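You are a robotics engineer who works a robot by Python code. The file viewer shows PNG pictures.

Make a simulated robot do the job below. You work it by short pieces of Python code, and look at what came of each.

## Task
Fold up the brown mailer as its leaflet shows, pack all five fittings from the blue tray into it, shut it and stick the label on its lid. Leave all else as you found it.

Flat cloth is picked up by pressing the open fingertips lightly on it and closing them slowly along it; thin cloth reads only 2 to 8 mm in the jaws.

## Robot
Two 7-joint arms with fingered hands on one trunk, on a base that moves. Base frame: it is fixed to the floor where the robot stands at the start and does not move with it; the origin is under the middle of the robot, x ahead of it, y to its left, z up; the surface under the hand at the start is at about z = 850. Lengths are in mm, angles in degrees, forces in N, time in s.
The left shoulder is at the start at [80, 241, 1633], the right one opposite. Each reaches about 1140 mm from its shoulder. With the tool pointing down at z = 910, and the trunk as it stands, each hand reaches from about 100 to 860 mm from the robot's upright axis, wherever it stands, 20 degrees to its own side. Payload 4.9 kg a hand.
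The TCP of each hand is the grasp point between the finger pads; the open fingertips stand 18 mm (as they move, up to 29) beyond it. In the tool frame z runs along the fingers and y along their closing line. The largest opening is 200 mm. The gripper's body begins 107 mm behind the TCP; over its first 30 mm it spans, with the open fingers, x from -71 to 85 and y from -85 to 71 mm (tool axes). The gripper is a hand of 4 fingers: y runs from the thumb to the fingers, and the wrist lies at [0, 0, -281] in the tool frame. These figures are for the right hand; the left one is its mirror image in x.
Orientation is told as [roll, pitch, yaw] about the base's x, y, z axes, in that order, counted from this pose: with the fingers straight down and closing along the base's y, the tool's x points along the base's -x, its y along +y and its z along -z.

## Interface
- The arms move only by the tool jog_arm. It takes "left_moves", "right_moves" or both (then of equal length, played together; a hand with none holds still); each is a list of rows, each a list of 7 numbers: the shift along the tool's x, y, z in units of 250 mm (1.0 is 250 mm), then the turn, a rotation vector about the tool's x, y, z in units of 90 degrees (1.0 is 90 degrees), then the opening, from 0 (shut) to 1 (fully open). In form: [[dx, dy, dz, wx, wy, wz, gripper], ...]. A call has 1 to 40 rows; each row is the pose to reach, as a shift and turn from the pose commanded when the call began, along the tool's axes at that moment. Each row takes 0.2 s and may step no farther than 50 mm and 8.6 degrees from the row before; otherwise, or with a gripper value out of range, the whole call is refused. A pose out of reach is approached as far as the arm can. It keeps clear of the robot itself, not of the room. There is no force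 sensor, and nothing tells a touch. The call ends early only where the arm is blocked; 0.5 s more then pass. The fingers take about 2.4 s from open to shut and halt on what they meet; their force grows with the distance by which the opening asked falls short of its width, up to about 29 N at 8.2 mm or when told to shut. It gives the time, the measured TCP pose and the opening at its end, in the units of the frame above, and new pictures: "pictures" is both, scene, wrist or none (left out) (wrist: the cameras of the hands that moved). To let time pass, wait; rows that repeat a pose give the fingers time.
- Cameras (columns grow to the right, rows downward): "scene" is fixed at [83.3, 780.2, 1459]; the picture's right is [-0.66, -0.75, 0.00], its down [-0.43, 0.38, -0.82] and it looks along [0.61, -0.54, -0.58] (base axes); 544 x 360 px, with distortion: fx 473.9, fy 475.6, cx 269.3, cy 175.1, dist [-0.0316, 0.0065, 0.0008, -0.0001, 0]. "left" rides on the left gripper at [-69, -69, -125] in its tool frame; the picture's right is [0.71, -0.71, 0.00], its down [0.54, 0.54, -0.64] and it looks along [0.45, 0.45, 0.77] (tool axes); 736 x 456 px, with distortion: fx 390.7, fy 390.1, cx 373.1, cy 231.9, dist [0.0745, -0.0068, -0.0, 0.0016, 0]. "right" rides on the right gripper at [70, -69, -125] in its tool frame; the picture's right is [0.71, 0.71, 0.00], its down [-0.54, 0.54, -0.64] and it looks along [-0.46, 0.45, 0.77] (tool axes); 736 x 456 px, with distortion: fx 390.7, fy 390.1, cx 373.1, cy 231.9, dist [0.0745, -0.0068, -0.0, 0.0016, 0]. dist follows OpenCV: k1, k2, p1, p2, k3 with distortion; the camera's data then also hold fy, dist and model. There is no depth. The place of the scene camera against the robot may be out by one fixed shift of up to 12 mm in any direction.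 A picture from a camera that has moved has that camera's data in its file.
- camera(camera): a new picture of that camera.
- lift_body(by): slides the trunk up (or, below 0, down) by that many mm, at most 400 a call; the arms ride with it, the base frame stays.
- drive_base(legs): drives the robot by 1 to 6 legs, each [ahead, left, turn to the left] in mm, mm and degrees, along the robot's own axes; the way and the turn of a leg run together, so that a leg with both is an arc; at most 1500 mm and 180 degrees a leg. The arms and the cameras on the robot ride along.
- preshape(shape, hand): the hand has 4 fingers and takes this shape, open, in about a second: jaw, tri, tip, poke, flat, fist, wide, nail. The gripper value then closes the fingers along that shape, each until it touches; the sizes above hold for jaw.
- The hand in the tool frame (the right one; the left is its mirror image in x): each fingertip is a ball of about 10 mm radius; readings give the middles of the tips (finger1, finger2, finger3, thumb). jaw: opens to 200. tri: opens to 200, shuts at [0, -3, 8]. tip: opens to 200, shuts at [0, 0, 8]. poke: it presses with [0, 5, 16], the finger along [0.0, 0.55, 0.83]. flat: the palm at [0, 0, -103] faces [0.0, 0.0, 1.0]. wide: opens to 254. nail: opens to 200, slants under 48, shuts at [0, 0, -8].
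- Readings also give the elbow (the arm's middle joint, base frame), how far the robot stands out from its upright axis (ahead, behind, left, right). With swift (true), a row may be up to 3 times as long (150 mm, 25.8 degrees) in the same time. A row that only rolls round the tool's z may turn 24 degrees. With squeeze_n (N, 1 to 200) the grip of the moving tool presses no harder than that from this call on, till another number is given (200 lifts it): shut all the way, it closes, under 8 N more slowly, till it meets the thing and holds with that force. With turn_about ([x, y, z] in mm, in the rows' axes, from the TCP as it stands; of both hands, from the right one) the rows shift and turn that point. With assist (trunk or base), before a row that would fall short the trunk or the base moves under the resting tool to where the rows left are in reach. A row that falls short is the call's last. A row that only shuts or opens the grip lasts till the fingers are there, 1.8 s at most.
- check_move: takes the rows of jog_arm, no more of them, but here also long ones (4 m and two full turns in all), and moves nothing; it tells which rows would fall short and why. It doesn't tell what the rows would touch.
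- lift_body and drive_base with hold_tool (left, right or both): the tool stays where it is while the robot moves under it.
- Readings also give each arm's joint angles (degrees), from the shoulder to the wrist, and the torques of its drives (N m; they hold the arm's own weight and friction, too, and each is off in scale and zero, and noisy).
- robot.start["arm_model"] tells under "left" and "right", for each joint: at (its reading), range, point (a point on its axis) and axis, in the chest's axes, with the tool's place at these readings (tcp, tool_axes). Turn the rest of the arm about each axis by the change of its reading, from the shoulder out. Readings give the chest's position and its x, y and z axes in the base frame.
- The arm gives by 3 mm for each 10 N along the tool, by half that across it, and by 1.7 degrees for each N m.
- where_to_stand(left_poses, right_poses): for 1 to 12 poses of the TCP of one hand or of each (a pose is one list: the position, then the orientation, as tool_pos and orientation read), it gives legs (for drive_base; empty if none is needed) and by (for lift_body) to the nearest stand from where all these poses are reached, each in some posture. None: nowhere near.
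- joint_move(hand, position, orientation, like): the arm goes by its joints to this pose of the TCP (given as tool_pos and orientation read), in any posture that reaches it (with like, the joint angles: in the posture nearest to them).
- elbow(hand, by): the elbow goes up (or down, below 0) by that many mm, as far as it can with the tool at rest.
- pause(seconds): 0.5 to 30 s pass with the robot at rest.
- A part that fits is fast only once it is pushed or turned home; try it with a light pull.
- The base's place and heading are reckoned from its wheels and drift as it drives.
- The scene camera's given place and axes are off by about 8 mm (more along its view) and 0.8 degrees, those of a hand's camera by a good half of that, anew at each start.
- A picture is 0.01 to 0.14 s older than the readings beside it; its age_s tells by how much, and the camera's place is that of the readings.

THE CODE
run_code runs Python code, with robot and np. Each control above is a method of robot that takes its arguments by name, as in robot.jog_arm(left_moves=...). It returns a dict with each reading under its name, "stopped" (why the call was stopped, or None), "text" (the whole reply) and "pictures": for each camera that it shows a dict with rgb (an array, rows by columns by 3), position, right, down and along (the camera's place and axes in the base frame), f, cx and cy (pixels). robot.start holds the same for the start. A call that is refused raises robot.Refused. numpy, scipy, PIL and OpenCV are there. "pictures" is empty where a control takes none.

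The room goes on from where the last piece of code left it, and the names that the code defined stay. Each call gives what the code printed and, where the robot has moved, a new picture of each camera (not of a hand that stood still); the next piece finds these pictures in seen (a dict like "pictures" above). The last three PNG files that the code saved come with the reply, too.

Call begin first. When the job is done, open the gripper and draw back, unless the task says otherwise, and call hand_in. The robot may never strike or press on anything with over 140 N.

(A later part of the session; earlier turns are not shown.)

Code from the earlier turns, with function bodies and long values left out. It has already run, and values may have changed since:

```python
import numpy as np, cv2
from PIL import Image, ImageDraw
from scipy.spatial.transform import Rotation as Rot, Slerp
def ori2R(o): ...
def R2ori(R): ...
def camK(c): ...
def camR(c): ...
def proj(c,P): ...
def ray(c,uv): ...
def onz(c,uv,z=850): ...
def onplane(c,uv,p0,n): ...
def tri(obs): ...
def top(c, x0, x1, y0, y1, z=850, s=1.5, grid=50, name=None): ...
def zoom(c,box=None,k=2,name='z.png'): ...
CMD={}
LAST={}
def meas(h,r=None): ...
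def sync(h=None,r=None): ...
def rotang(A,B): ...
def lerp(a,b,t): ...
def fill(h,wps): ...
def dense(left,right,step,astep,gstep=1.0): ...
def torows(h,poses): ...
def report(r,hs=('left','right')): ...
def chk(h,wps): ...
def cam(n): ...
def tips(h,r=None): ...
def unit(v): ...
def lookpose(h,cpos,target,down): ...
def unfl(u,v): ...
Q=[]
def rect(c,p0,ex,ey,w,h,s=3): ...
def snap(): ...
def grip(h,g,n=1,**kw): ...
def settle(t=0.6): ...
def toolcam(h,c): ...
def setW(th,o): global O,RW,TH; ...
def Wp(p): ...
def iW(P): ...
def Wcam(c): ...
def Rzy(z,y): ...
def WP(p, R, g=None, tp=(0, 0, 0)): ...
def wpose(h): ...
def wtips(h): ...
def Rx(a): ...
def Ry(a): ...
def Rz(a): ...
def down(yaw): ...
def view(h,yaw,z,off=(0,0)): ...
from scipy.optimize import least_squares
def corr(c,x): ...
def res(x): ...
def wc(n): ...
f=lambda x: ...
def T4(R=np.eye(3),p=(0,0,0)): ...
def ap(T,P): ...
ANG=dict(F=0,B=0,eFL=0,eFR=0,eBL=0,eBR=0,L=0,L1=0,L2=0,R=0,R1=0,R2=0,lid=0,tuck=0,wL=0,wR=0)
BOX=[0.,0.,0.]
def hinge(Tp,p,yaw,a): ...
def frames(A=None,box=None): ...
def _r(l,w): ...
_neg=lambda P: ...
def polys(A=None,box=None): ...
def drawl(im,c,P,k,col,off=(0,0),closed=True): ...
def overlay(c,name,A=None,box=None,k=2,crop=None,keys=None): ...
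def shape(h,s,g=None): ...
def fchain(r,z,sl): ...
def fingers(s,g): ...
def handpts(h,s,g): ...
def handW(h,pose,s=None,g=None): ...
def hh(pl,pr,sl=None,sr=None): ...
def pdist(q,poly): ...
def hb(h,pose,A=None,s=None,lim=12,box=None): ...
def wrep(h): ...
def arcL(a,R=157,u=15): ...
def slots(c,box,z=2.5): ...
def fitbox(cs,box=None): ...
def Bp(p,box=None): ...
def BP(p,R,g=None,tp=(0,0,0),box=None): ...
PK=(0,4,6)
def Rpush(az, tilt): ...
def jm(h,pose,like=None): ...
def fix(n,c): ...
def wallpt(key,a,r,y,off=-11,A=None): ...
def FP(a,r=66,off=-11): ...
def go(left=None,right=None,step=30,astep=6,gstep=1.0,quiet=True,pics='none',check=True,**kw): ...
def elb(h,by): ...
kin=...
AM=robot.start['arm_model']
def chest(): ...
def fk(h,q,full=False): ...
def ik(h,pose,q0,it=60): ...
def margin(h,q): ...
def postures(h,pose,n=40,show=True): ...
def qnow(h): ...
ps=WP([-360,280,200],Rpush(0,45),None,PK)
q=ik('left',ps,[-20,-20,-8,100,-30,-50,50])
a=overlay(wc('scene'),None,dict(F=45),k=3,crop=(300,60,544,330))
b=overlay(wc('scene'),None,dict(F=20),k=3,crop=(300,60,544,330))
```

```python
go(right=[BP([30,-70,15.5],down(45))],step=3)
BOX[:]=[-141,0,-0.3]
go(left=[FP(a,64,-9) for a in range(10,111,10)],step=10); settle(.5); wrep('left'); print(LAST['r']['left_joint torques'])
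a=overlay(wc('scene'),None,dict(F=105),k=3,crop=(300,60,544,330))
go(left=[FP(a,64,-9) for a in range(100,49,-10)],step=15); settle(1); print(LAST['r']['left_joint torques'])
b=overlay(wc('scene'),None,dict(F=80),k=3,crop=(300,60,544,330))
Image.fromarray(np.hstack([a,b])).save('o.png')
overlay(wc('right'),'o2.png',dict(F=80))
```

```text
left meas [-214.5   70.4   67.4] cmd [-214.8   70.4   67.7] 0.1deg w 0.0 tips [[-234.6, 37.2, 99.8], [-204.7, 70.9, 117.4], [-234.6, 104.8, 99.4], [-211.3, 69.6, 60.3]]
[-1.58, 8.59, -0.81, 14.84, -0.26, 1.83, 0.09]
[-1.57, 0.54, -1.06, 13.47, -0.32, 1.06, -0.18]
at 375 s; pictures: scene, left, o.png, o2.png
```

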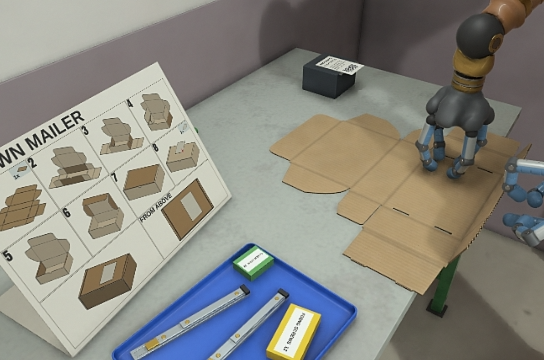

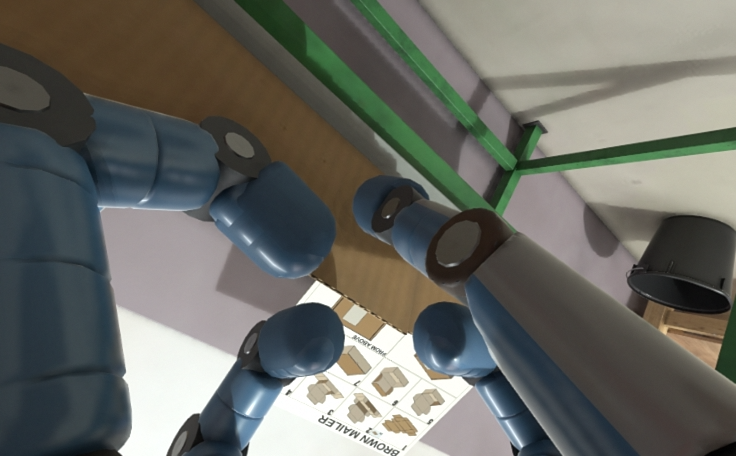

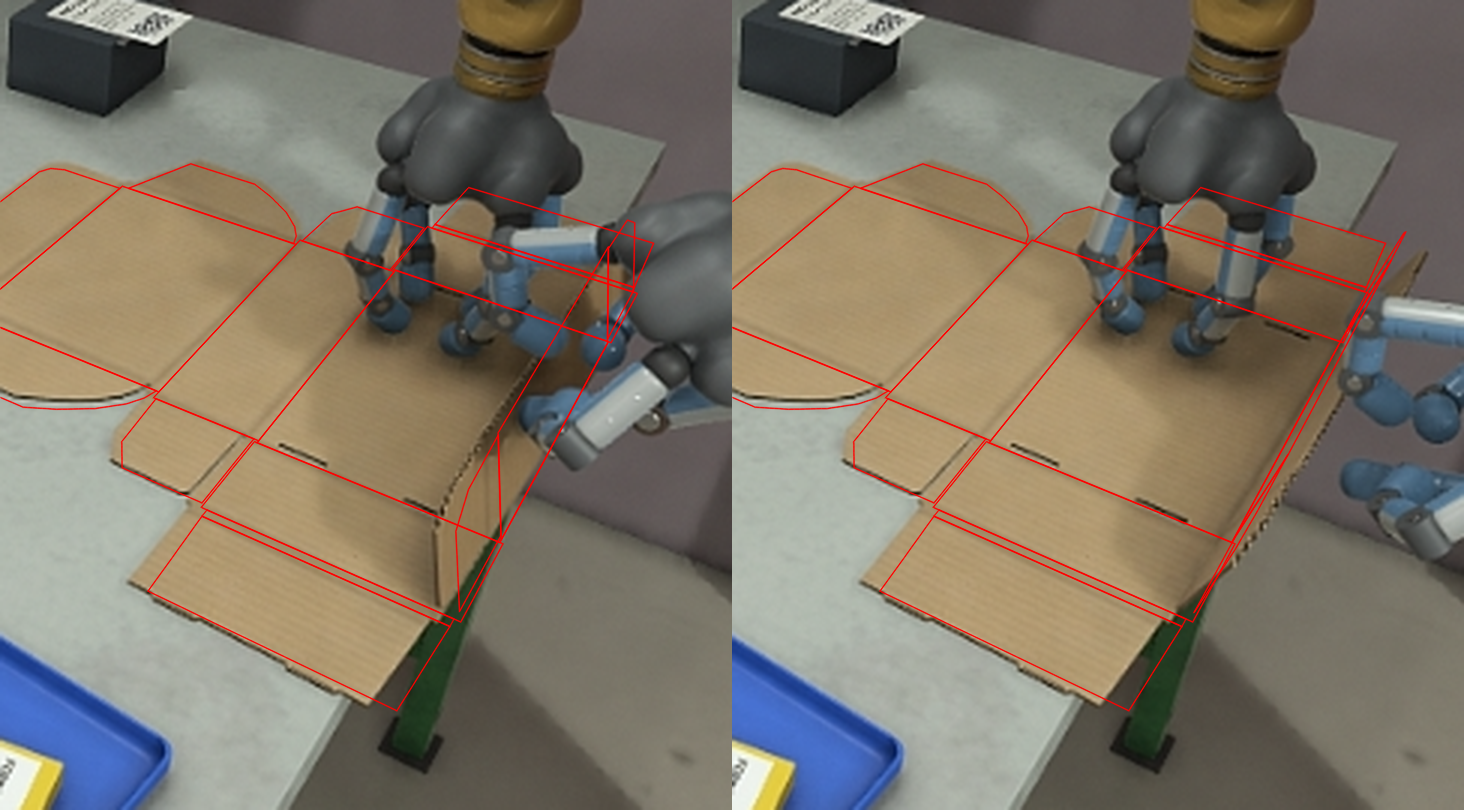

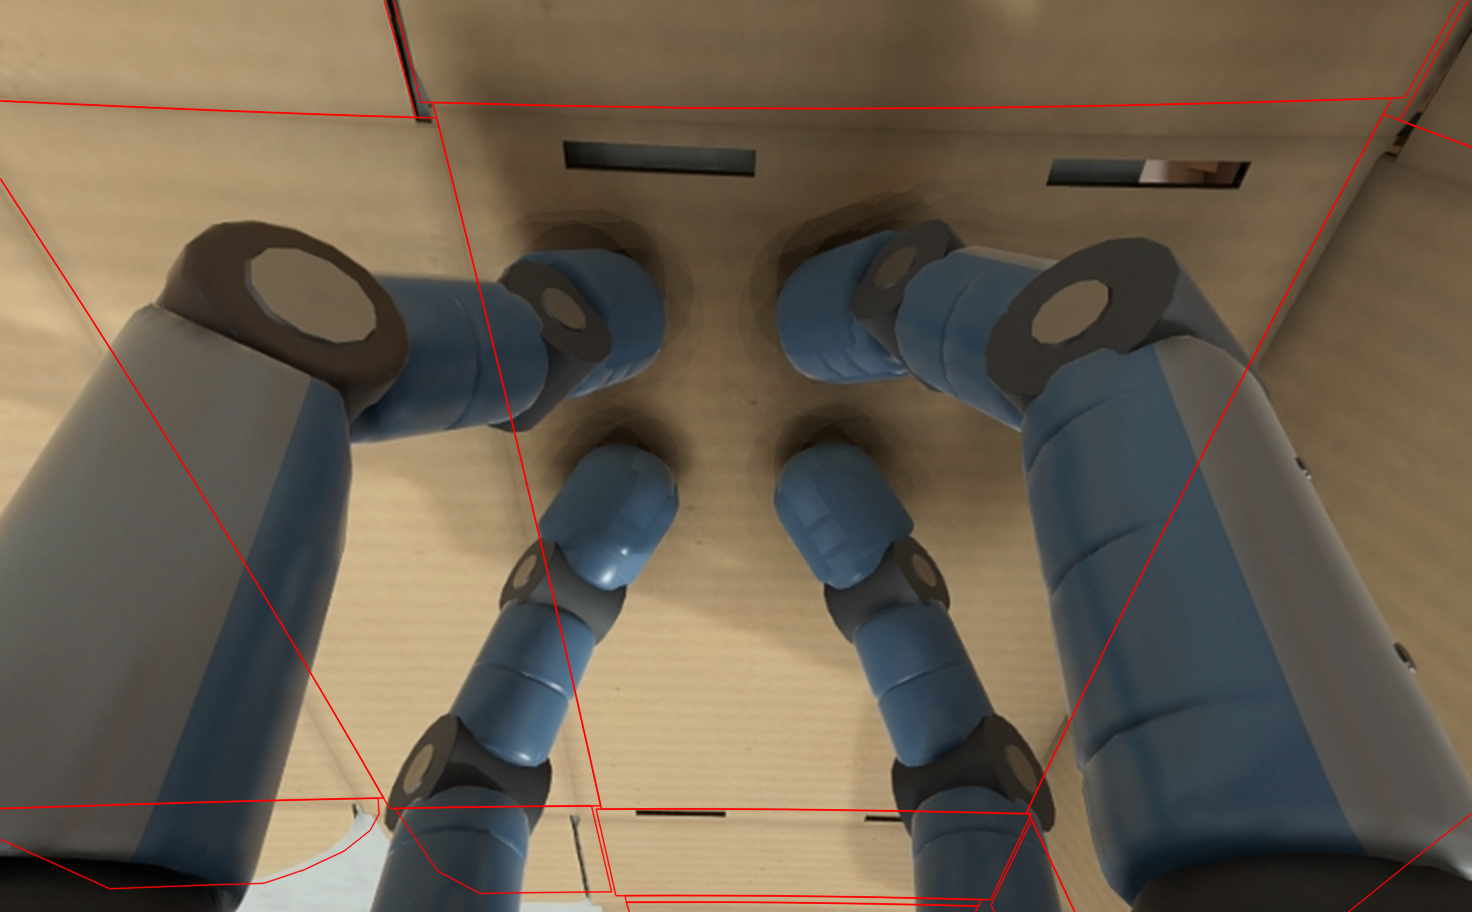

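```python
def fitpts(obs,free,boxfree=False,A0=None,apply=False):
    A=dict(ANG); A.update(A0 or {})
    def f(x):
        a=dict(A); a.update(zip(free,x[:len(free)])); b=list(x[len(free):]) if boxfree else BOX
        T=frames(a,b); return np.concatenate([proj(c,ap(T[k],[p[0],p[1],p[2] if len(p)>2 else 0]))-uv for c,k,p,uv in obs])
    x0=[A[k] for k in free]+(list(BOX) if boxfree else [])
    s=least_squares(f,x0); print(dict(zip(free,s.x.round(1))),s.x[len(free):].round(1),'res',np.abs(s.fun).max().round(1))
    if apply:
        ANG.update(zip(free,s.x)); 
        if boxfree: BOX[:]=s.x[len(free):]
    return s.x
def zp(x,y,k,crop=(0,0)): return np.array([crop[0]+(x+.5)/k-.5,crop[1]+(y+.5)/k-.5])
cr=wc('right'); cs=wc('scene')
fitpts([(cr,'floor',(43.15,-122,1.2),zp(659,159,2)),(cr,'floor',(-43.15,-122,1.2),zp(1147,173,2)),(cr,'floor',(43.15,122,1.2),zp(681,813,2)),
 (cs,'floor',(43.15,122,1.2),zp(1035-732,455,3,(300,60))),(cs,'floor',(-43.15,122,1.2),zp(1162-732,510,3,(300,60)))],[],True,apply=True)
fitpts([(cs,'eFR',(77,-61),zp(1426-732,254,3,(300,60)))],['F'],A0=dict(F=70),apply=True)
go(right=[BP([30,-70,30],down(45)),BP([48,-55,30],down(45))],step=10); go(right=[BP([48,-55,15.5],down(45))],step=4)
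print(hb('right',CMD['right'],dict(F=135)),hh(FP(135,64,-10),CMD['right']))
go(left=[FP(a,64,-10) for a in list(range(60,121,10))+[125,130]],step=10); settle(.5); wrep('left'); print(LAST['r']['left_joint torques'])
a=overlay(wc('scene'),None,dict(F=130),k=3,crop=(300,60,544,330))
go(left=[FP(a,64,-10) for a in range(120,69,-10)],step=15); settle(1); print(LAST['r']['left_joint torques'])
b=overlay(wc('scene'),None,dict(F=90),k=3,crop=(300,60,544,330))
Image.fromarray(np.hstack([a,b])).save('o.png')
```

```text
{} [-138.3    3.6   -2.1] res 3.2
{'F': np.float64(63.6)} [] res 0.9
['floor:f1.2 -5', 'floor:f2.2 -5', 'floor:f3.2 -5', 'floor:f4.2 -5', 'B:f3.2 2', 'B:f4.2 2', 'table:f1.2 -2'] (40, 'f1.1', 'f2.0')
left meas [-190.6   74.6   61.8] cmd [-189.2   75.3   60.9] 0.4deg w 0.0 tips [[-205.7, 41.3, 96.7], [-173.4, 74.7, 109.8], [-205.5, 108.9, 96.6], [-187.2, 75.1, 54.7]]
[-1.58, 12.45, -0.07, 13.59, -0.03, 1.85, -0.14]
[-2.09, 1.45, -0.86, 13.06, -0.33, 1.13, -0.1]
at 385 s; pictures: scene, right, left, o.png
```

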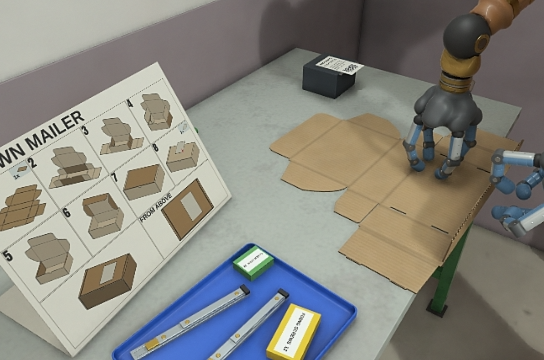

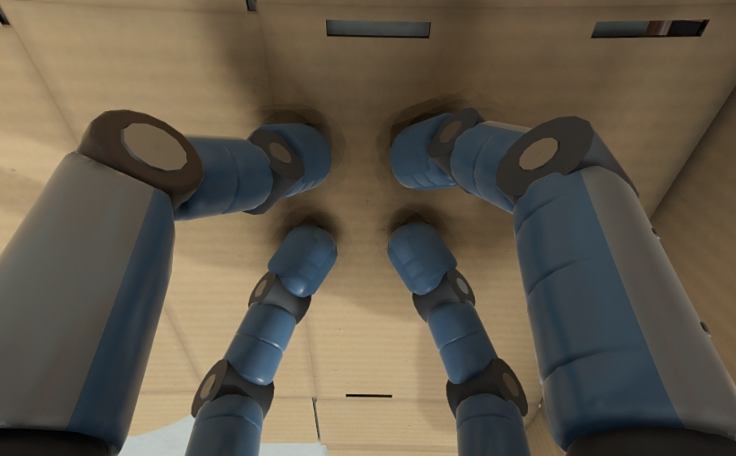

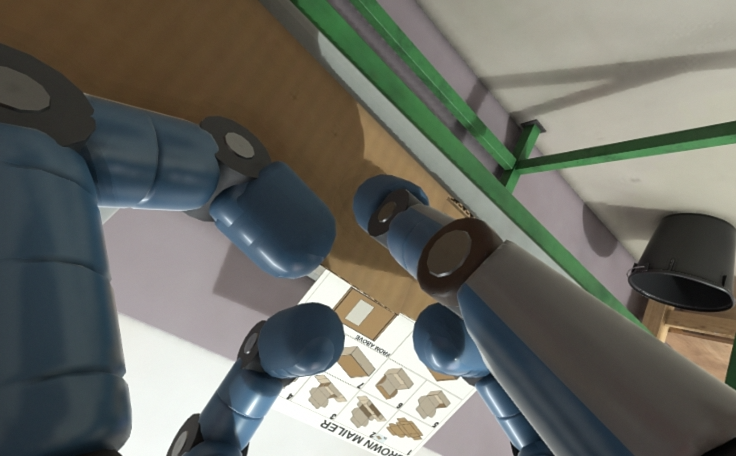

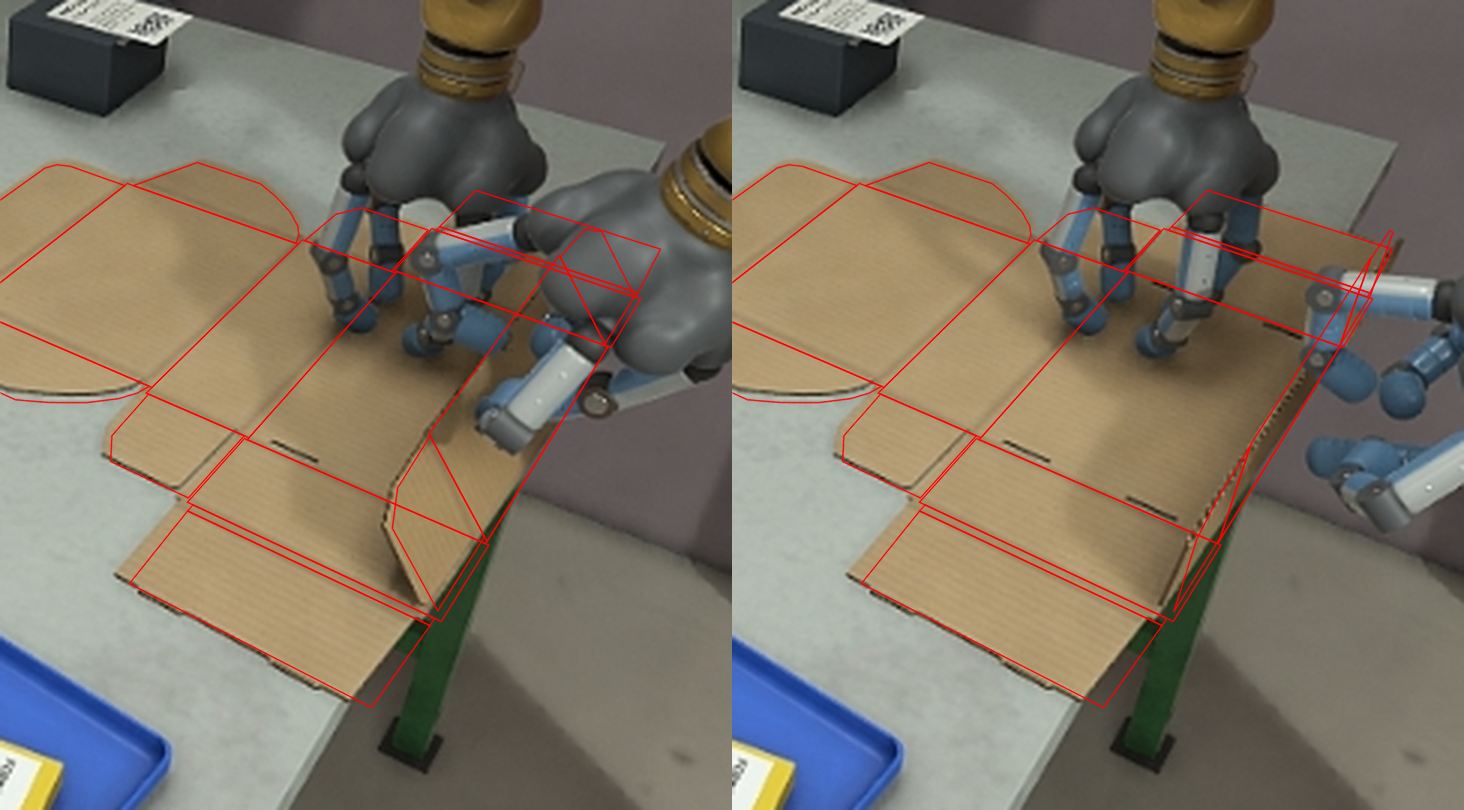

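```python
cr=wc('right'); cs=wc('scene'); Z=lambda x,y:zp(x-732,y,3,(300,60))
fitpts([(cr,'floor',(43.15,-122,1.2),(378,29)),(cr,'floor',(-43.15,-122,1.2),(650,28)),(cr,'floor',(43.15,122,1.2),(369,395.5)),
 (cs,'floor',(43.15,122,1.2),Z(1026,451)),(cs,'floor',(-43.15,122,1.2),Z(1152,507)),(cs,'eFR',(77,-61),Z(1401,240)),(cs,'eFL',(77,61),Z(1187,540))],['F'],True,A0=dict(F=85),apply=True)
go(left=[FP(a,64,-10) for a in list(range(80,131,10))+[135,139]],step=10); settle(.5); wrep('left'); print(LAST['r']['left_joint torques'])
a=overlay(wc('scene'),None,dict(F=137),k=3,crop=(300,60,544,330))
go(left=[FP(a,64,-10) for a in range(130,69,-10)]+[WP([-330,120,150],Rpush(0,30),None,PK)],step=15); settle(1)
b=overlay(wc('scene'),None,dict(F=93),k=3,crop=(300,60,544,330))
Image.fromarray(np.hstack([a,b])).save('o.png')
```

```text
{'F': np.float64(86.2)} [-135.8    5.6   -3.4] res 2.7
left meas [-177.8   79.1   57. ] cmd [-176.6   77.8   55.3] 0.3deg w 0.0 tips [[-190.5, 45.9, 92.9], [-157.6, 79.5, 103.7], [-190.5, 113.5, 92.6], [-175.0, 79.6, 49.6]]
[-2.77, 16.06, 0.62, 13.88, 0.09, 2.26, -0.11]
at 393 s; pictures: scene, left, o.png
```

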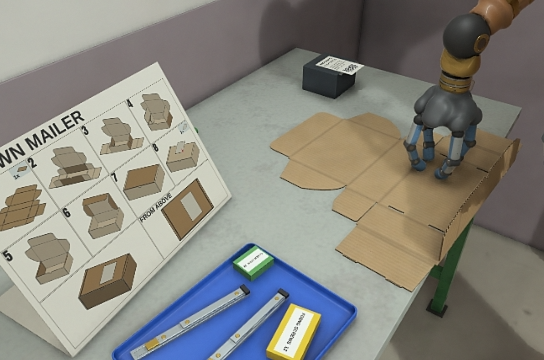

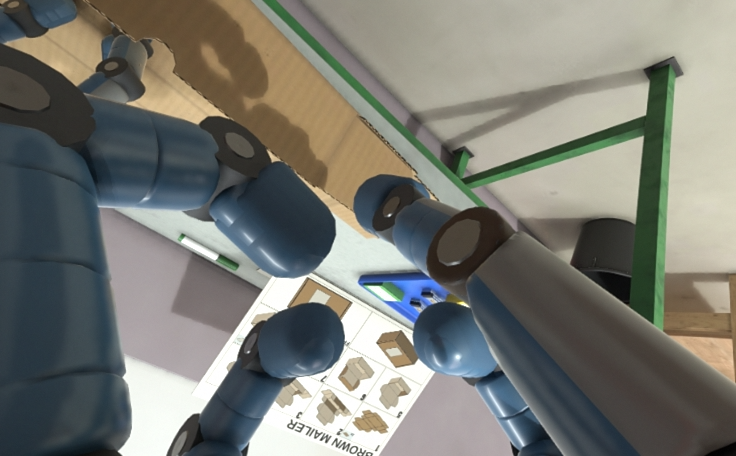

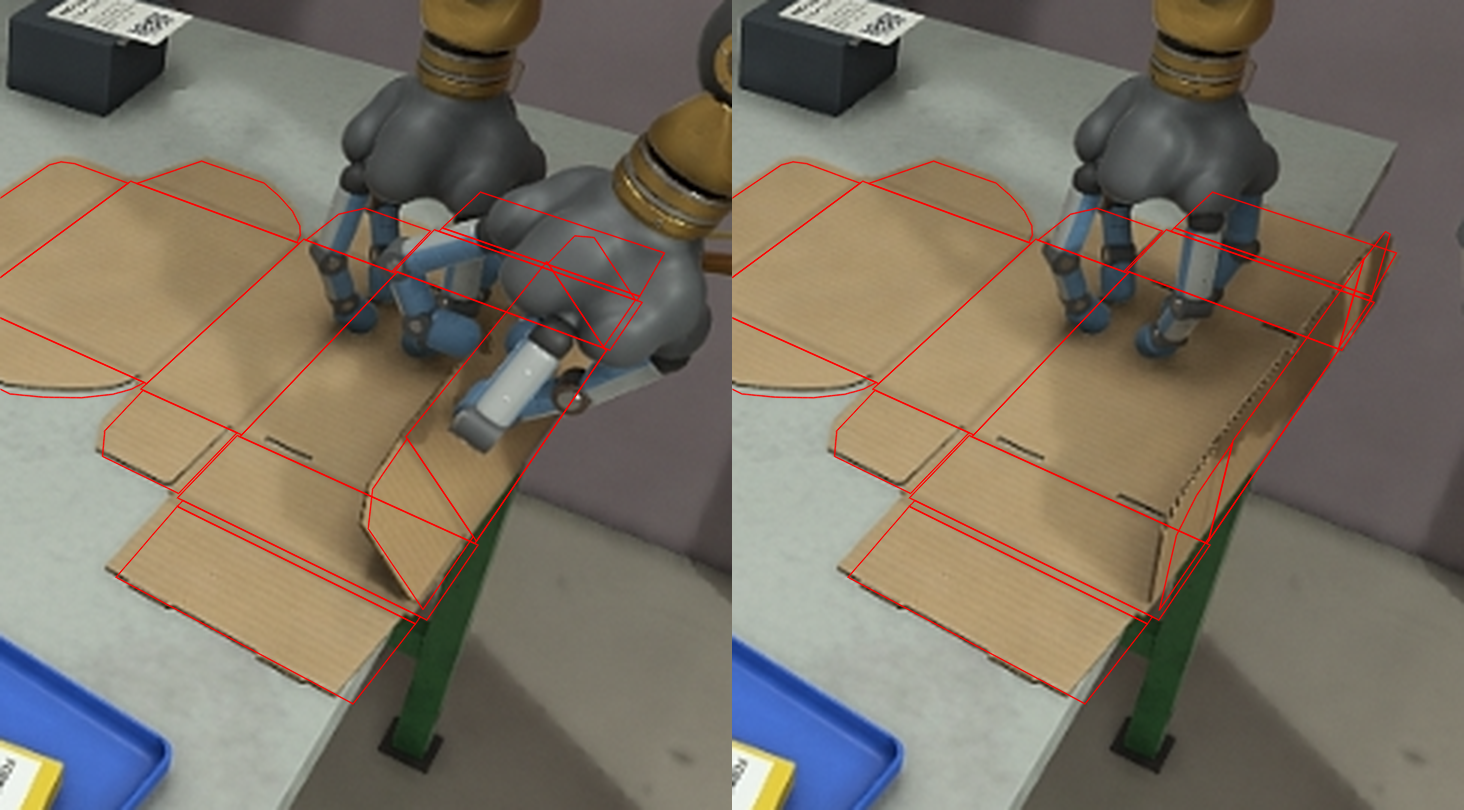

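```python
cr=wc('right'); cs=wc('scene')
BOX[:]=fitbox([cr],[-134,7,-4.3])
fitpts([(cs,'eFR',(77,-61),Z(1388,235)),(cs,'eFL',(77,61),Z(1162,532))],['F'],A0=dict(F=93),apply=True)
go(right=[BP([48,-55,19.5],down(45))],step=3)
piv=Bp([48,-55,0]); nb=[*(piv-Rz(0.3)@[48,-55,0])[:2],0.3]; print(nb)
Rk=down(-45)
go(left=[WP([-150,250,170],Rk,None,PK),BP([95,255,100],Rk,None,PK),BP([95,255,22],Rk,None,PK)],quiet=False); settle(.5); wrep('left')
```

```text
box [-131.9    6.3   -4.3] 2 1.5
{'F': np.float64(93.0)} [] res 0.1
[np.float64(-136.53722892692122), np.float64(2.611094774166446), 0.3]
left pos [489.4 255.6 877. ] ori [  0.1   0.1 -37.3] w 0.0 err [ 2.4  1.  -1. ] 0.2deg q [  4  24  -4  61   2 -85  41]
left meas [-18.3 251.2  27. ] cmd [-20.9 250.8  28. ] 0.2deg w 0.0 tips [[3.1, 225.8, 65.0], [7.7, 273.9, 64.5], [-40.8, 277.2, 64.9], [-18.4, 251.8, 19.1]]
at 399 s; pictures: scene, left
```

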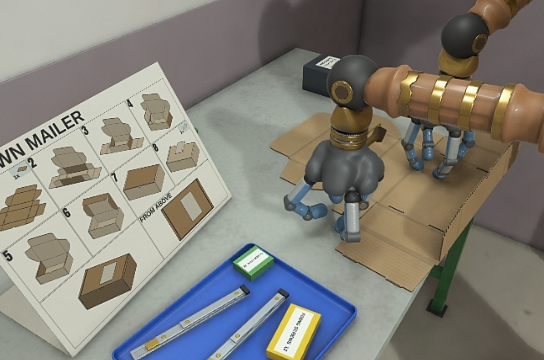

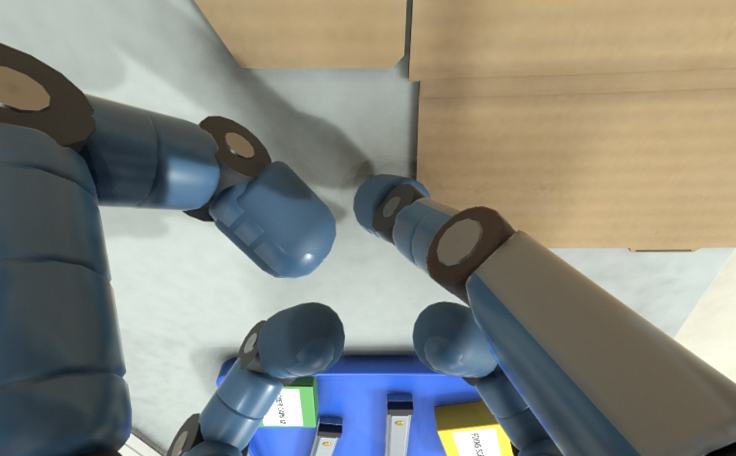

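```python
print(LAST['r']['left_fingertips'])
PK=(0,4,7.5)
go(left=[BP([93,255,11.5],Rk,None,PK)],step=4); settle(.3); wrep('left')
go(left=[BP([83,255,11.5],Rk,None,PK),BP([81,255,11.5],Rk,None,PK,box=nb)],step=4); settle(.5); wrep('left')
BOX[:]=fitbox([wc('right')],nb)
go(left=[BP([92,255,14],Rk,None,PK),BP([92,255,120],Rk,None,PK)])
overlay(wc('scene'),'o.png',k=3,crop=(250,60,544,330))
```

```text
[[-33.2, -0.1, -38.1], [0.4, 34.6, -37.4], [34.4, -0.2, -37.8], [0.5, 0.3, 7.9]]
Traceback (most recent call last):
  File "code43", line 4, in <module>
    go(left=[BP([93,255,11.5],Rk,None,PK)],step=4); settle(.3); wrep('left')
                                                    ~~~~~~^^^^
  File "code9", line 5, in settle
    r=robot.pause(seconds=t); LAST['r']=r; return r
Refused: 0.3 is not a number from 0.5 to 30
at 400 s; pictures: scene, left
```

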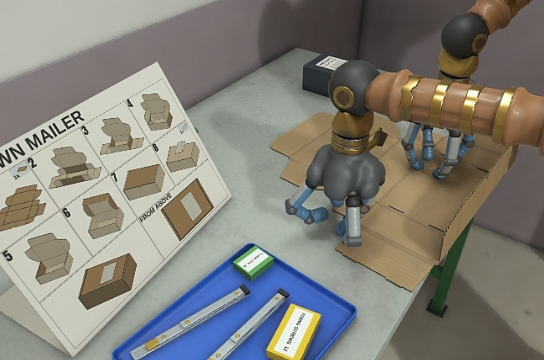

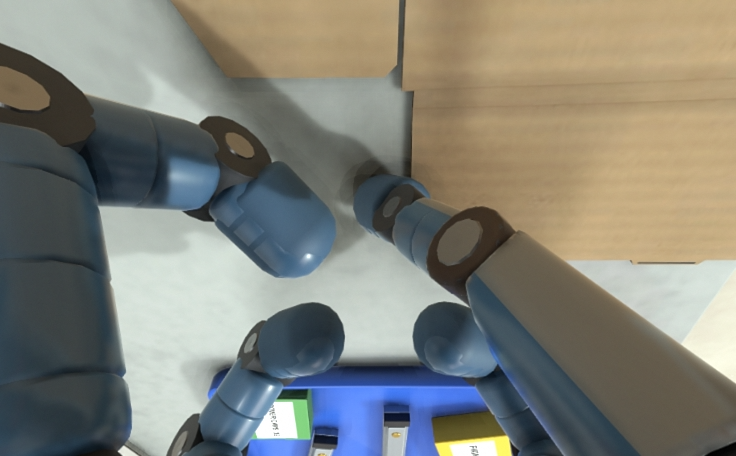

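```python
PK=(0,0.3,8)
settle(.5); wrep('left')
go(left=[BP([85,255,11.5],Rk,None,PK),BP([82,255,11.5],Rk,None,PK,box=nb)],step=4); settle(.5); wrep('left')
BOX[:]=fitbox([wc('right')],nb)
go(left=[BP([92,255,14],Rk,None,PK),BP([92,255,120],Rk,None,PK)])
overlay(wc('scene'),'o.png',k=3,crop=(250,60,544,330))
```

```text
left meas [-23.3 251.2  19.7] cmd [-22.9 251.   19. ] 0.2deg w 0.0 tips [[-1.9, 225.8, 57.7], [2.7, 273.9, 57.2], [-45.8, 277.1, 57.6], [-23.1, 252.0, 12.0]]
left meas [-55.9 259.8  20.9] cmd [-56.1 257.8  19.5] 0.4deg w 0.0 tips [[-32.7, 236.1, 59.1], [-31.9, 284.4, 58.5], [-80.5, 283.8, 58.6], [-54.8, 259.8, 12.1]]
box [-139.     2.4   -0.6] 2 1.8
at 405 s; pictures: scene, left, o.png
```

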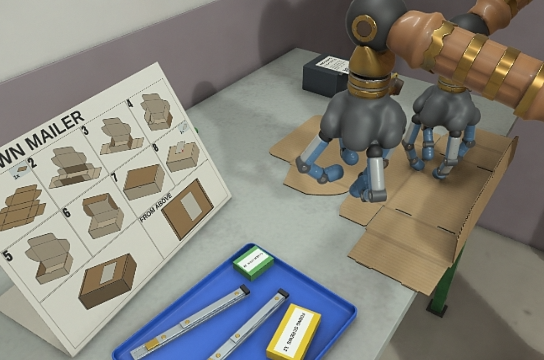

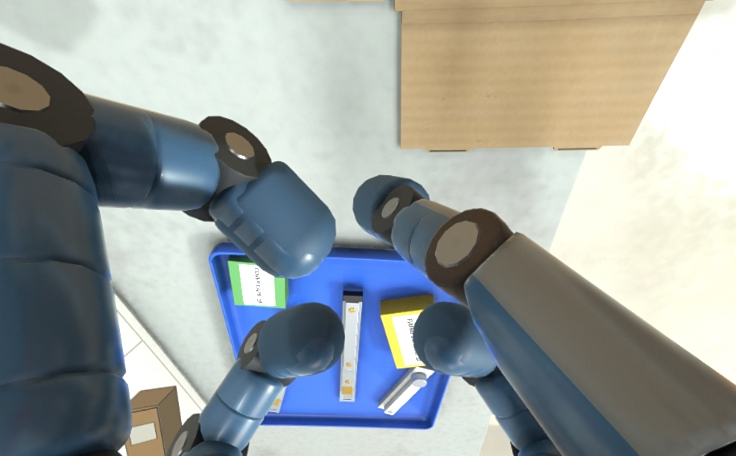

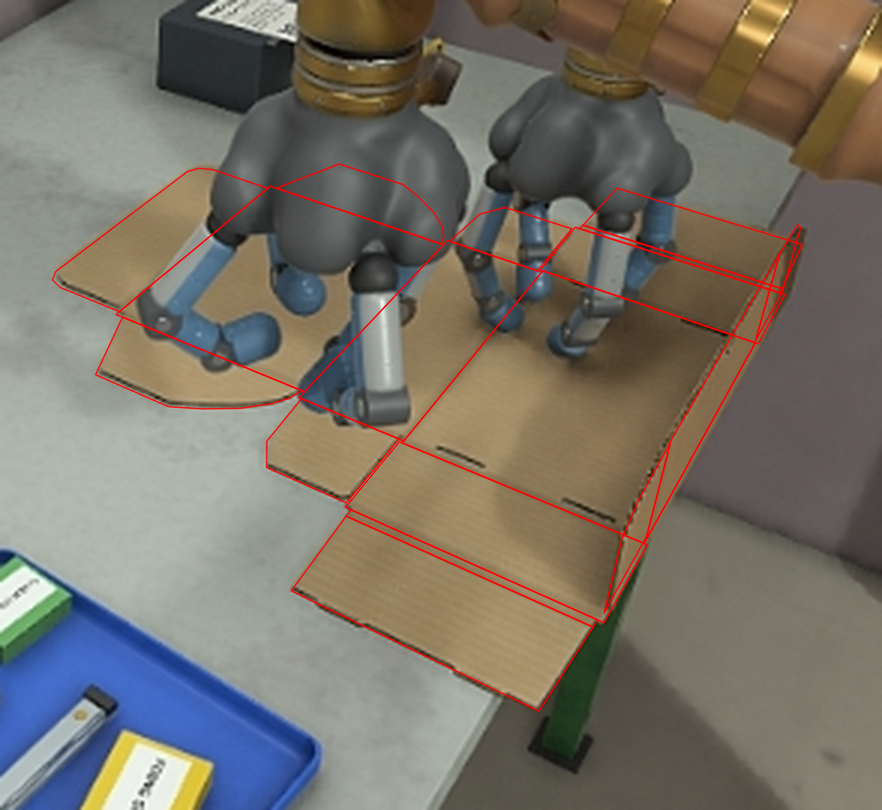

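```python
BOX[:]=[-138,3,-0.3]
go(right=[BP([48,-55,130],down(45)),BP([-78,-45,140],down(45),0.4)],left=[WP([40,330,200],Rk)]); settle(1)
print(hb('right',BP([-78.5,-45,55],down(45),0.4)))
go(right=[BP([-78.5,-45,58],down(45))],step=15); settle(.5); wrep('right')
overlay(wc('right'),'o2.png')
for tl in (50,):
    ps=BP([255,230,24],Rpush(-90,tl),None,PK); print(hb('left',ps)); chk('left',[ps])
```

```text
[]
right meas [-216.8  -42.5   56.5] cmd [-216.7  -41.6   58. ] 0.3deg w 79.5 tips [[-251.9, -77.0, 48.3], [-251.4, -7.8, 48.6], [-181.9, -8.2, 48.5], [-182.5, -78.2, 48.4]]
['LEAF?:body -20']
left hand would fall short: row 1 (row 1: the arm is stretched; short by 58.0 mm and 38.0 degrees; the last pose is in reach with the trunk moved by -250.0 mm; with assist the robot looks for a place from which the rows are in reach)
left fingertips at the last pose, as now bent (base frame): [[586.0, 293.0, 903.0], [624.0, 279.0, 929.0], [653.0, 307.0, 903.0], [627.0, 266.0, 874.0]]
at 411 s; pictures: scene, right, left, o2.png
```

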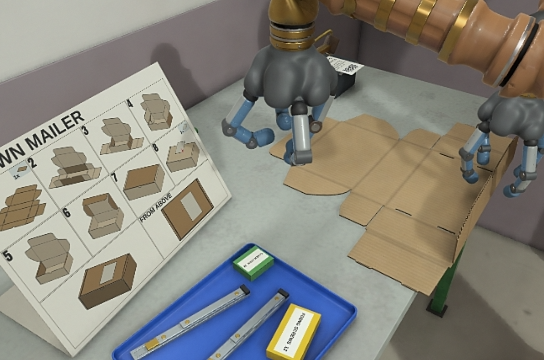

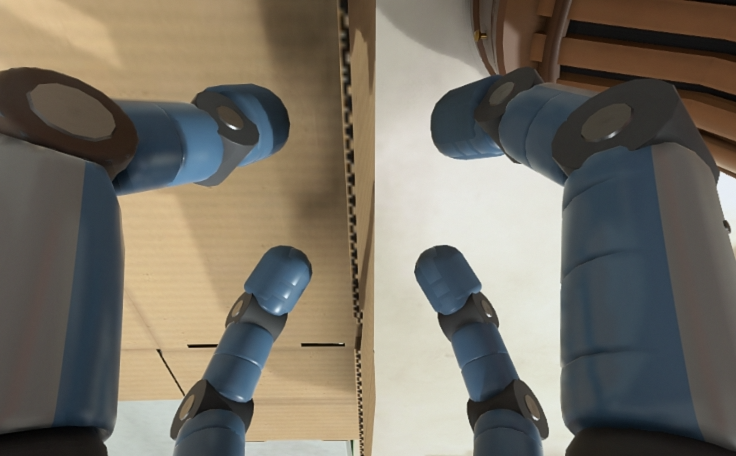

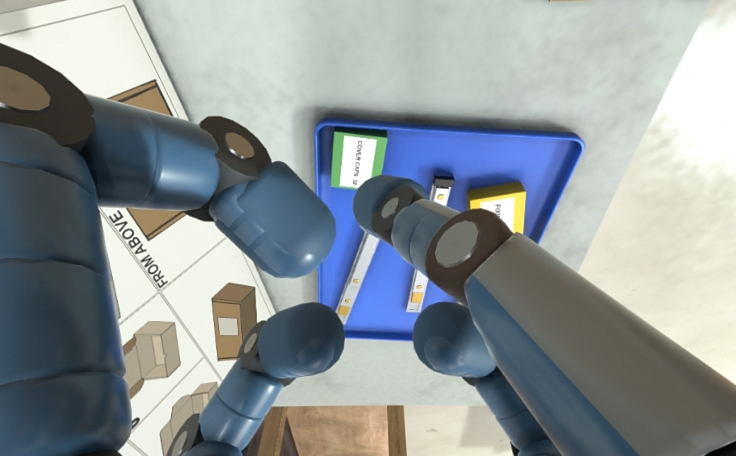

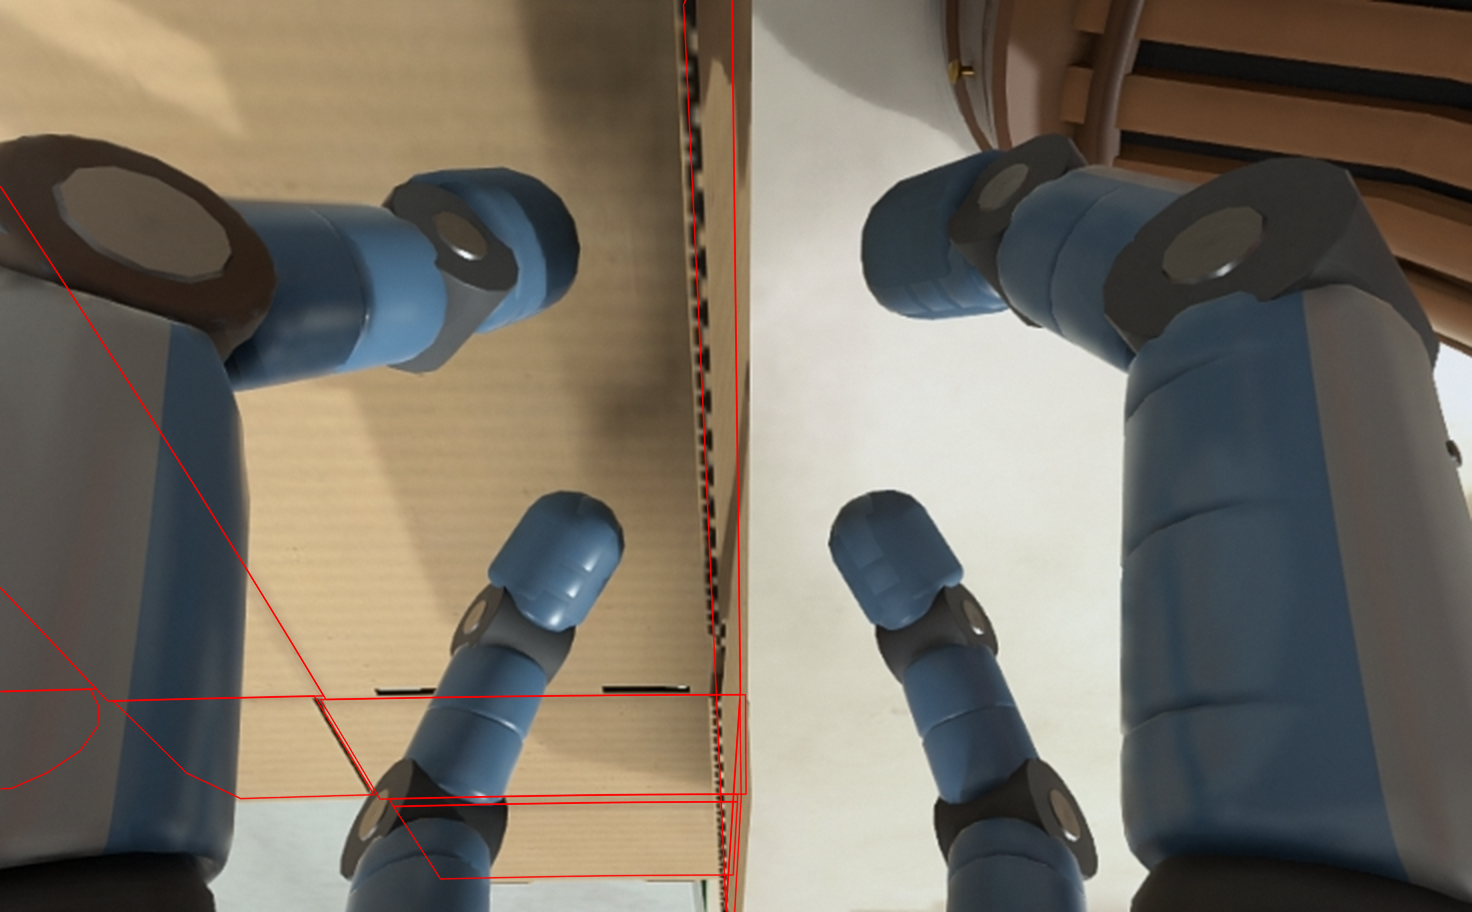

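```python
r=robot.lift_body(by=-200,hold_tool='both'); LAST['r']=r; print(r['stopped']); settle(.5); report(LAST['r']); print(iW(LAST['r']['chest position']),iW(LAST['r']['left_elbow']),iW(LAST['r']['right_elbow']))
def leafd(P):
    # distance of points to the leaflet stand (front sheet and its right edge), roughly
    A=iW(Q[1]);Bq=iW(Q[0]);C=iW(Q[2]); ex=unit(C-A); ey=unit(Bq-A); ey=unit(ey-ex*(ey@ex)); n=np.cross(ex,ey)
    L=np.c_[(P-A)@ex,(P-A)@ey,(P-A)@n]; return pdist(L,[(0,-15),(425,-15),(425,305),(0,305)])
_hb=hb
def hb(h,pose,A=None,s=None,lim=12,box=None):
    out=[o for o in _hb(h,pose,A,s,lim,box) if not o.startswith('LEAF')]
    P,r,tag=handW(h,pose,s); d=leafd(P)-r
    if d.min()<30: out.append('LEAF:%s %d'%(tag[d.argmin()],d.min()))
    D=np.linalg.norm(np.maximum(np.maximum(np.array([-140,375,0])-P,P-np.array([110,700,45])),0),axis=1)-r
    if D.min()<15: out.append('TRAY:%s %d'%(tag[D.argmin()],D.min()))
    return out
HOLD=BP([-85,-30,17],down(45),0.75)
def stateA(B):
    M=np.interp(B,[0,15,38,103,137],[0,15,23,39,42]); inv=lambda m:np.interp(m,[0,15,23,39,42],[0,15,38,103,137])
    return dict(B=B,lid=inv(0.53*M),wL=inv(0.5*M))
def PA(B,roll=0.6):
    A=stateA(B); p=ap(frames(A)['wL'],[52,-92,-11.5]); R=Ry(-(B+A['lid'])*roll)@Rpush(-75,52); return WP(p,R,None,PK),A
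for B in (8,15,25,35,45,55,65,75,85):
    ps,A=PA(B); print(B,{k:round(v) for k,v in A.items()},iW(ps[0]).round(),hb('left',ps,A),hh(ps,HOLD),[x for x in hb('right',HOLD,A) if x[:2] not in('fl','ta')])
```

```text
None
left pos [ 531.8  344.9 1050.9] ori [ -0.1  -0.1 -32.8] w 0.0 err [ 2.1 -0.   0.9] 0.1deg q [   8   36   -1   78    1 -114   38]
right pos [357.9 -72.3 905.9] ori [ 0.1  0.  56.6] w 79.5 err [ 0.5  0.2 -2.1] 0.3deg q [  31   68 -120  105   58  -70  -48]
[-723.37   -2.2   691.7 ] [-359.41  281.13  357.3 ] [-284.74 -419.2   504.5 ]
8 {'B': 8, 'lid': 4, 'wL': 4} [111. 178.  29.] ['wL:f1.2 10', 'wL:f4.2 -4'] (208, 'f1.0', 'f3.0') []
15 {'B': 15, 'lid': 8, 'wL': 8} [104. 179.  58.] ['wL:f1.2 12', 'wL:f4.2 -4'] (200, 'f1.0', 'f3.0') []
25 {'B': 25, 'lid': 10, 'wL': 9} [ 90. 179.  89.] ['wL:f4.2 -4'] (190, 'f1.0', 'f3.0') []
35 {'B': 35, 'lid': 12, 'wL': 11} [ 69. 179. 116.] ['wL:f4.2 -4'] (179, 'f1.0', 'f3.0') []
45 {'B': 45, 'lid': 13, 'wL': 12} [ 44. 179. 138.] ['wL:f4.2 -4'] (168, 'f1.0', 'f3.0') []
55 {'B': 55, 'lid': 14, 'wL': 14} [ 16. 179. 155.] ['wL:f4.2 -3'] (158, 'f1.0', 'f3.0') []
65 {'B': 65, 'lid': 17, 'wL': 15} [-17. 179. 166.] ['wL:f4.2 -3'] (149, 'f1.0', 'f3.0') []
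75 {'B': 75, 'lid': 21, 'wL': 18} [-55. 179. 170.] ['wL:f4.2 -3'] (140, 'f1.1', 'f3.0') []
85 {'B': 85, 'lid': 25, 'wL': 22} [-93. 179. 164.] ['wL:f2.2 11', 'wL:f4.2 -3'] (130, 'f2.1', 'body') []
at 413 s; pictures: scene
```

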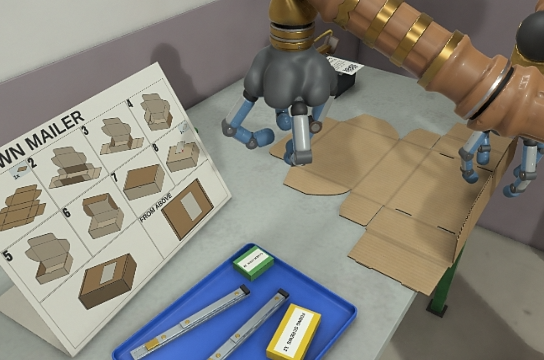

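```python
RA=Rpush(-75,52)
go(left=[WP([40,240,120],RA,None,PK)],quiet=False)
r=robot.lift_body(by=-110,hold_tool='both'); LAST['r']=r; print(r['text'][:200]); settle(.5); report(LAST['r']); print(iW(LAST['r']['chest position']),iW(LAST['r']['left_elbow']),iW(LAST['r']['right_elbow']))
pre=WP([108,215,24],RA,None,PK); print(hb('left',pre))
chk('left',[pre]+[PA(B)[0] for B in (8,25,45,65,85)])
```

```text
left pos [545.6 262.5 976.7] ori [  52.    -0.1 -152.7] w 0.0 err [-0.2 -0.2  2. ] 0.1deg q [ 22  28  -5  65  54 -94 -89]
clock: 420.5
left_tool_pos: [545.8, 262.5, 976.9]
left_orientation: [52.0, -0.2, -152.6]
left_gripper_width: 0.0
left_shape: poke
left_fingertips: [[-33.2, -0.1, -38.1], [0.4, 34.6, -37.4], [34.4, -0.
left pos [545.9 262.6 976.5] ori [  52.1   -0.3 -152.6] w 0.0 err [ 0.1 -0.1  1.8] 0.4deg q [  23   30   -5   78   56 -103  -77]
right pos [356.4 -72.7 906.1] ori [ 0.1  0.  56.6] w 79.5 err [-1.  -0.2 -1.9] 0.3deg q [  32   75 -113  115   66  -77  -46]
[-723.63   -2.45  581.2 ] [-410.05  334.14  214.1 ] [-269.84 -442.07  448.4 ]
['TRAY:cam 9']
every row is in reach
left fingertips at the last pose, as now bent (base frame): [[390.0, 181.0, 989.0], [384.0, 168.0, 1035.0], [413.0, 203.0, 1049.0], [438.0, 164.0, 1016.0]]
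at 421 s; pictures: scene, left
```

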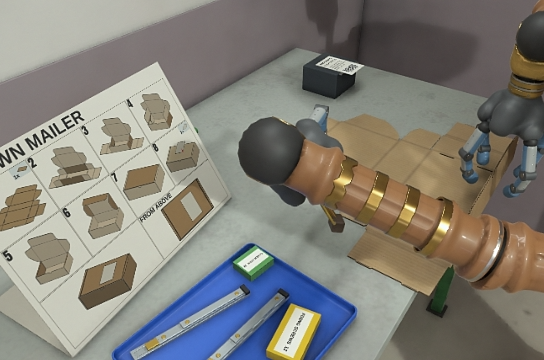

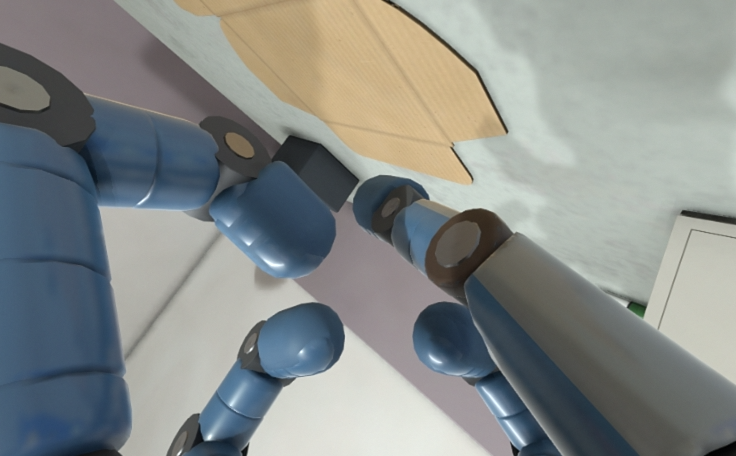

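```python
RA=Rpush(-75,47)
pre=WP([108,210,27],RA,None,PK); print(hb('left',pre,lim=20))
go(left=[WP([108,210,70],RA,None,PK),pre],step=15)
grip('right',0.0,squeeze_n=15); r=settle(1); wrep('right')
p0,Rg=wpose('right'); PIV=np.array([-186,0,0.])
def saw(a,dz=0): return WP(PIV+Ry(-a)@(p0-PIV)+[0,0,dz],Ry(-a)@Rg)
go(right=[saw(a) for a in (2,4,6,8,10)],step=5); settle(.7); wrep('right')
```

```text
[]
right meas [-217.8  -41.6   55.8] cmd [-216.7  -41.6   58. ] 0.3deg w 6.5 tips [[-227.3, -49.0, 47.3], [-226.7, -33.5, 48.7], [-209.1, -32.7, 48.2], [-209.8, -49.6, 48.8]]
right meas [-226.7  -41.5   50.8] cmd [-226.3  -41.6   51.8] 0.3deg w 6.5 tips [[-233.9, -49.3, 42.3], [-234.2, -33.4, 42.3], [-217.1, -34.3, 45.8], [-217.6, -49.5, 45.2]]
at 429 s; pictures: scene, right, left
```

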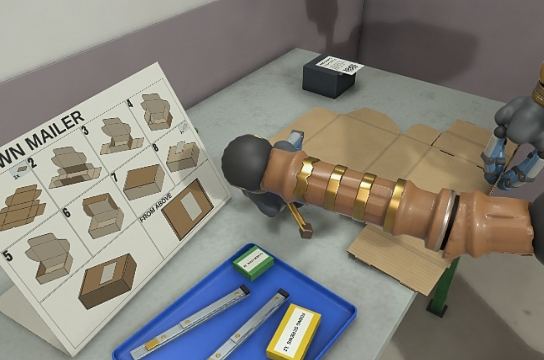

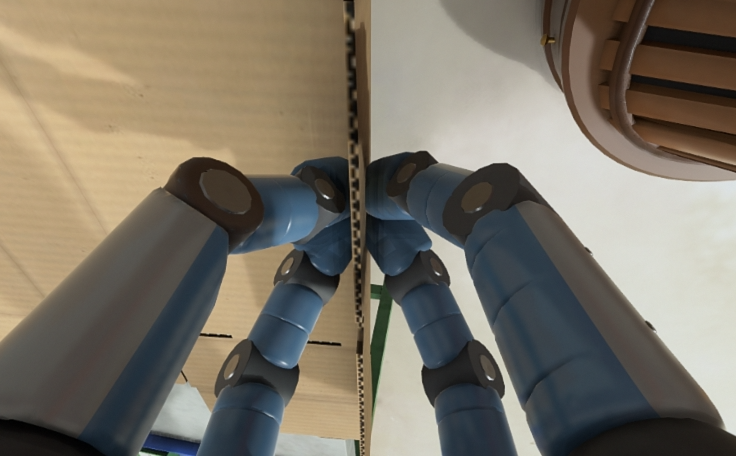

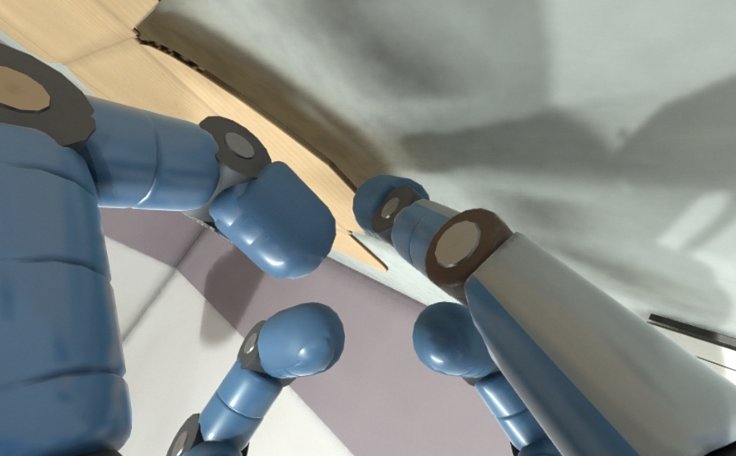

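```python
c=fix('left',seen['left'])
print(onplane(c,[(328,160)],[0,189,0],[0,1,0]),onplane(c,[(137,35)],[0,120.5,0],[0,1,0]),onplane(c,[(388,270)],[0,114,0],[0,1,0]))
go(right=[saw(a) for a in (12,14,16)],step=5); settle(.7); wrep('right')
```

```text
[[ 87.86 189.    21.8 ]] [[ 22.55 120.5   17.3 ]] [[233.68 114.    27.22]]
right meas [-234.2  -41.    46.6] cmd [-231.5  -41.6   47.3] 0.2deg w 6.8 tips [[-241.3, -48.5, 37.4], [-240.8, -33.0, 37.3], [-224.2, -33.8, 42.6], [-224.6, -49.0, 42.1]]
at 431 s; pictures: scene, right
```

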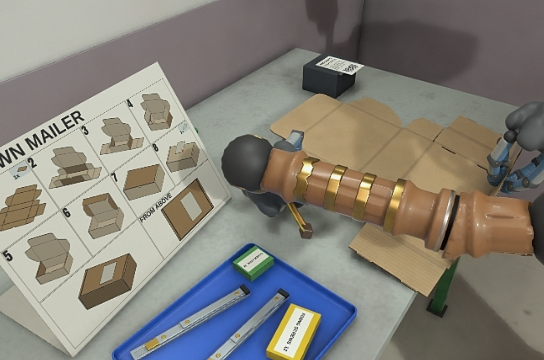

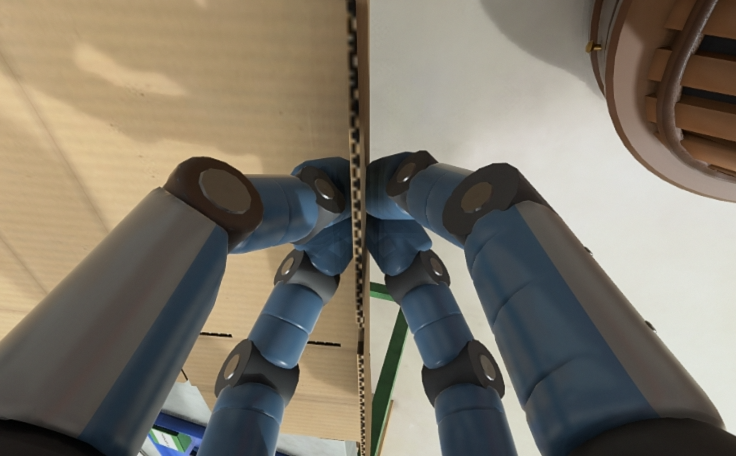

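```python
c=wc('left')
im=np.array(Image.fromarray(c['rgb']).resize((1472,912),Image.LANCZOS))
for z in (30,40,50,60): drawl(im,c,[[88,189,z],[149,189,z+7]],2,(255,0,0),closed=False)
Image.fromarray(im).save('o.png')
```

```text
at 431 s; pictures: o.png
```

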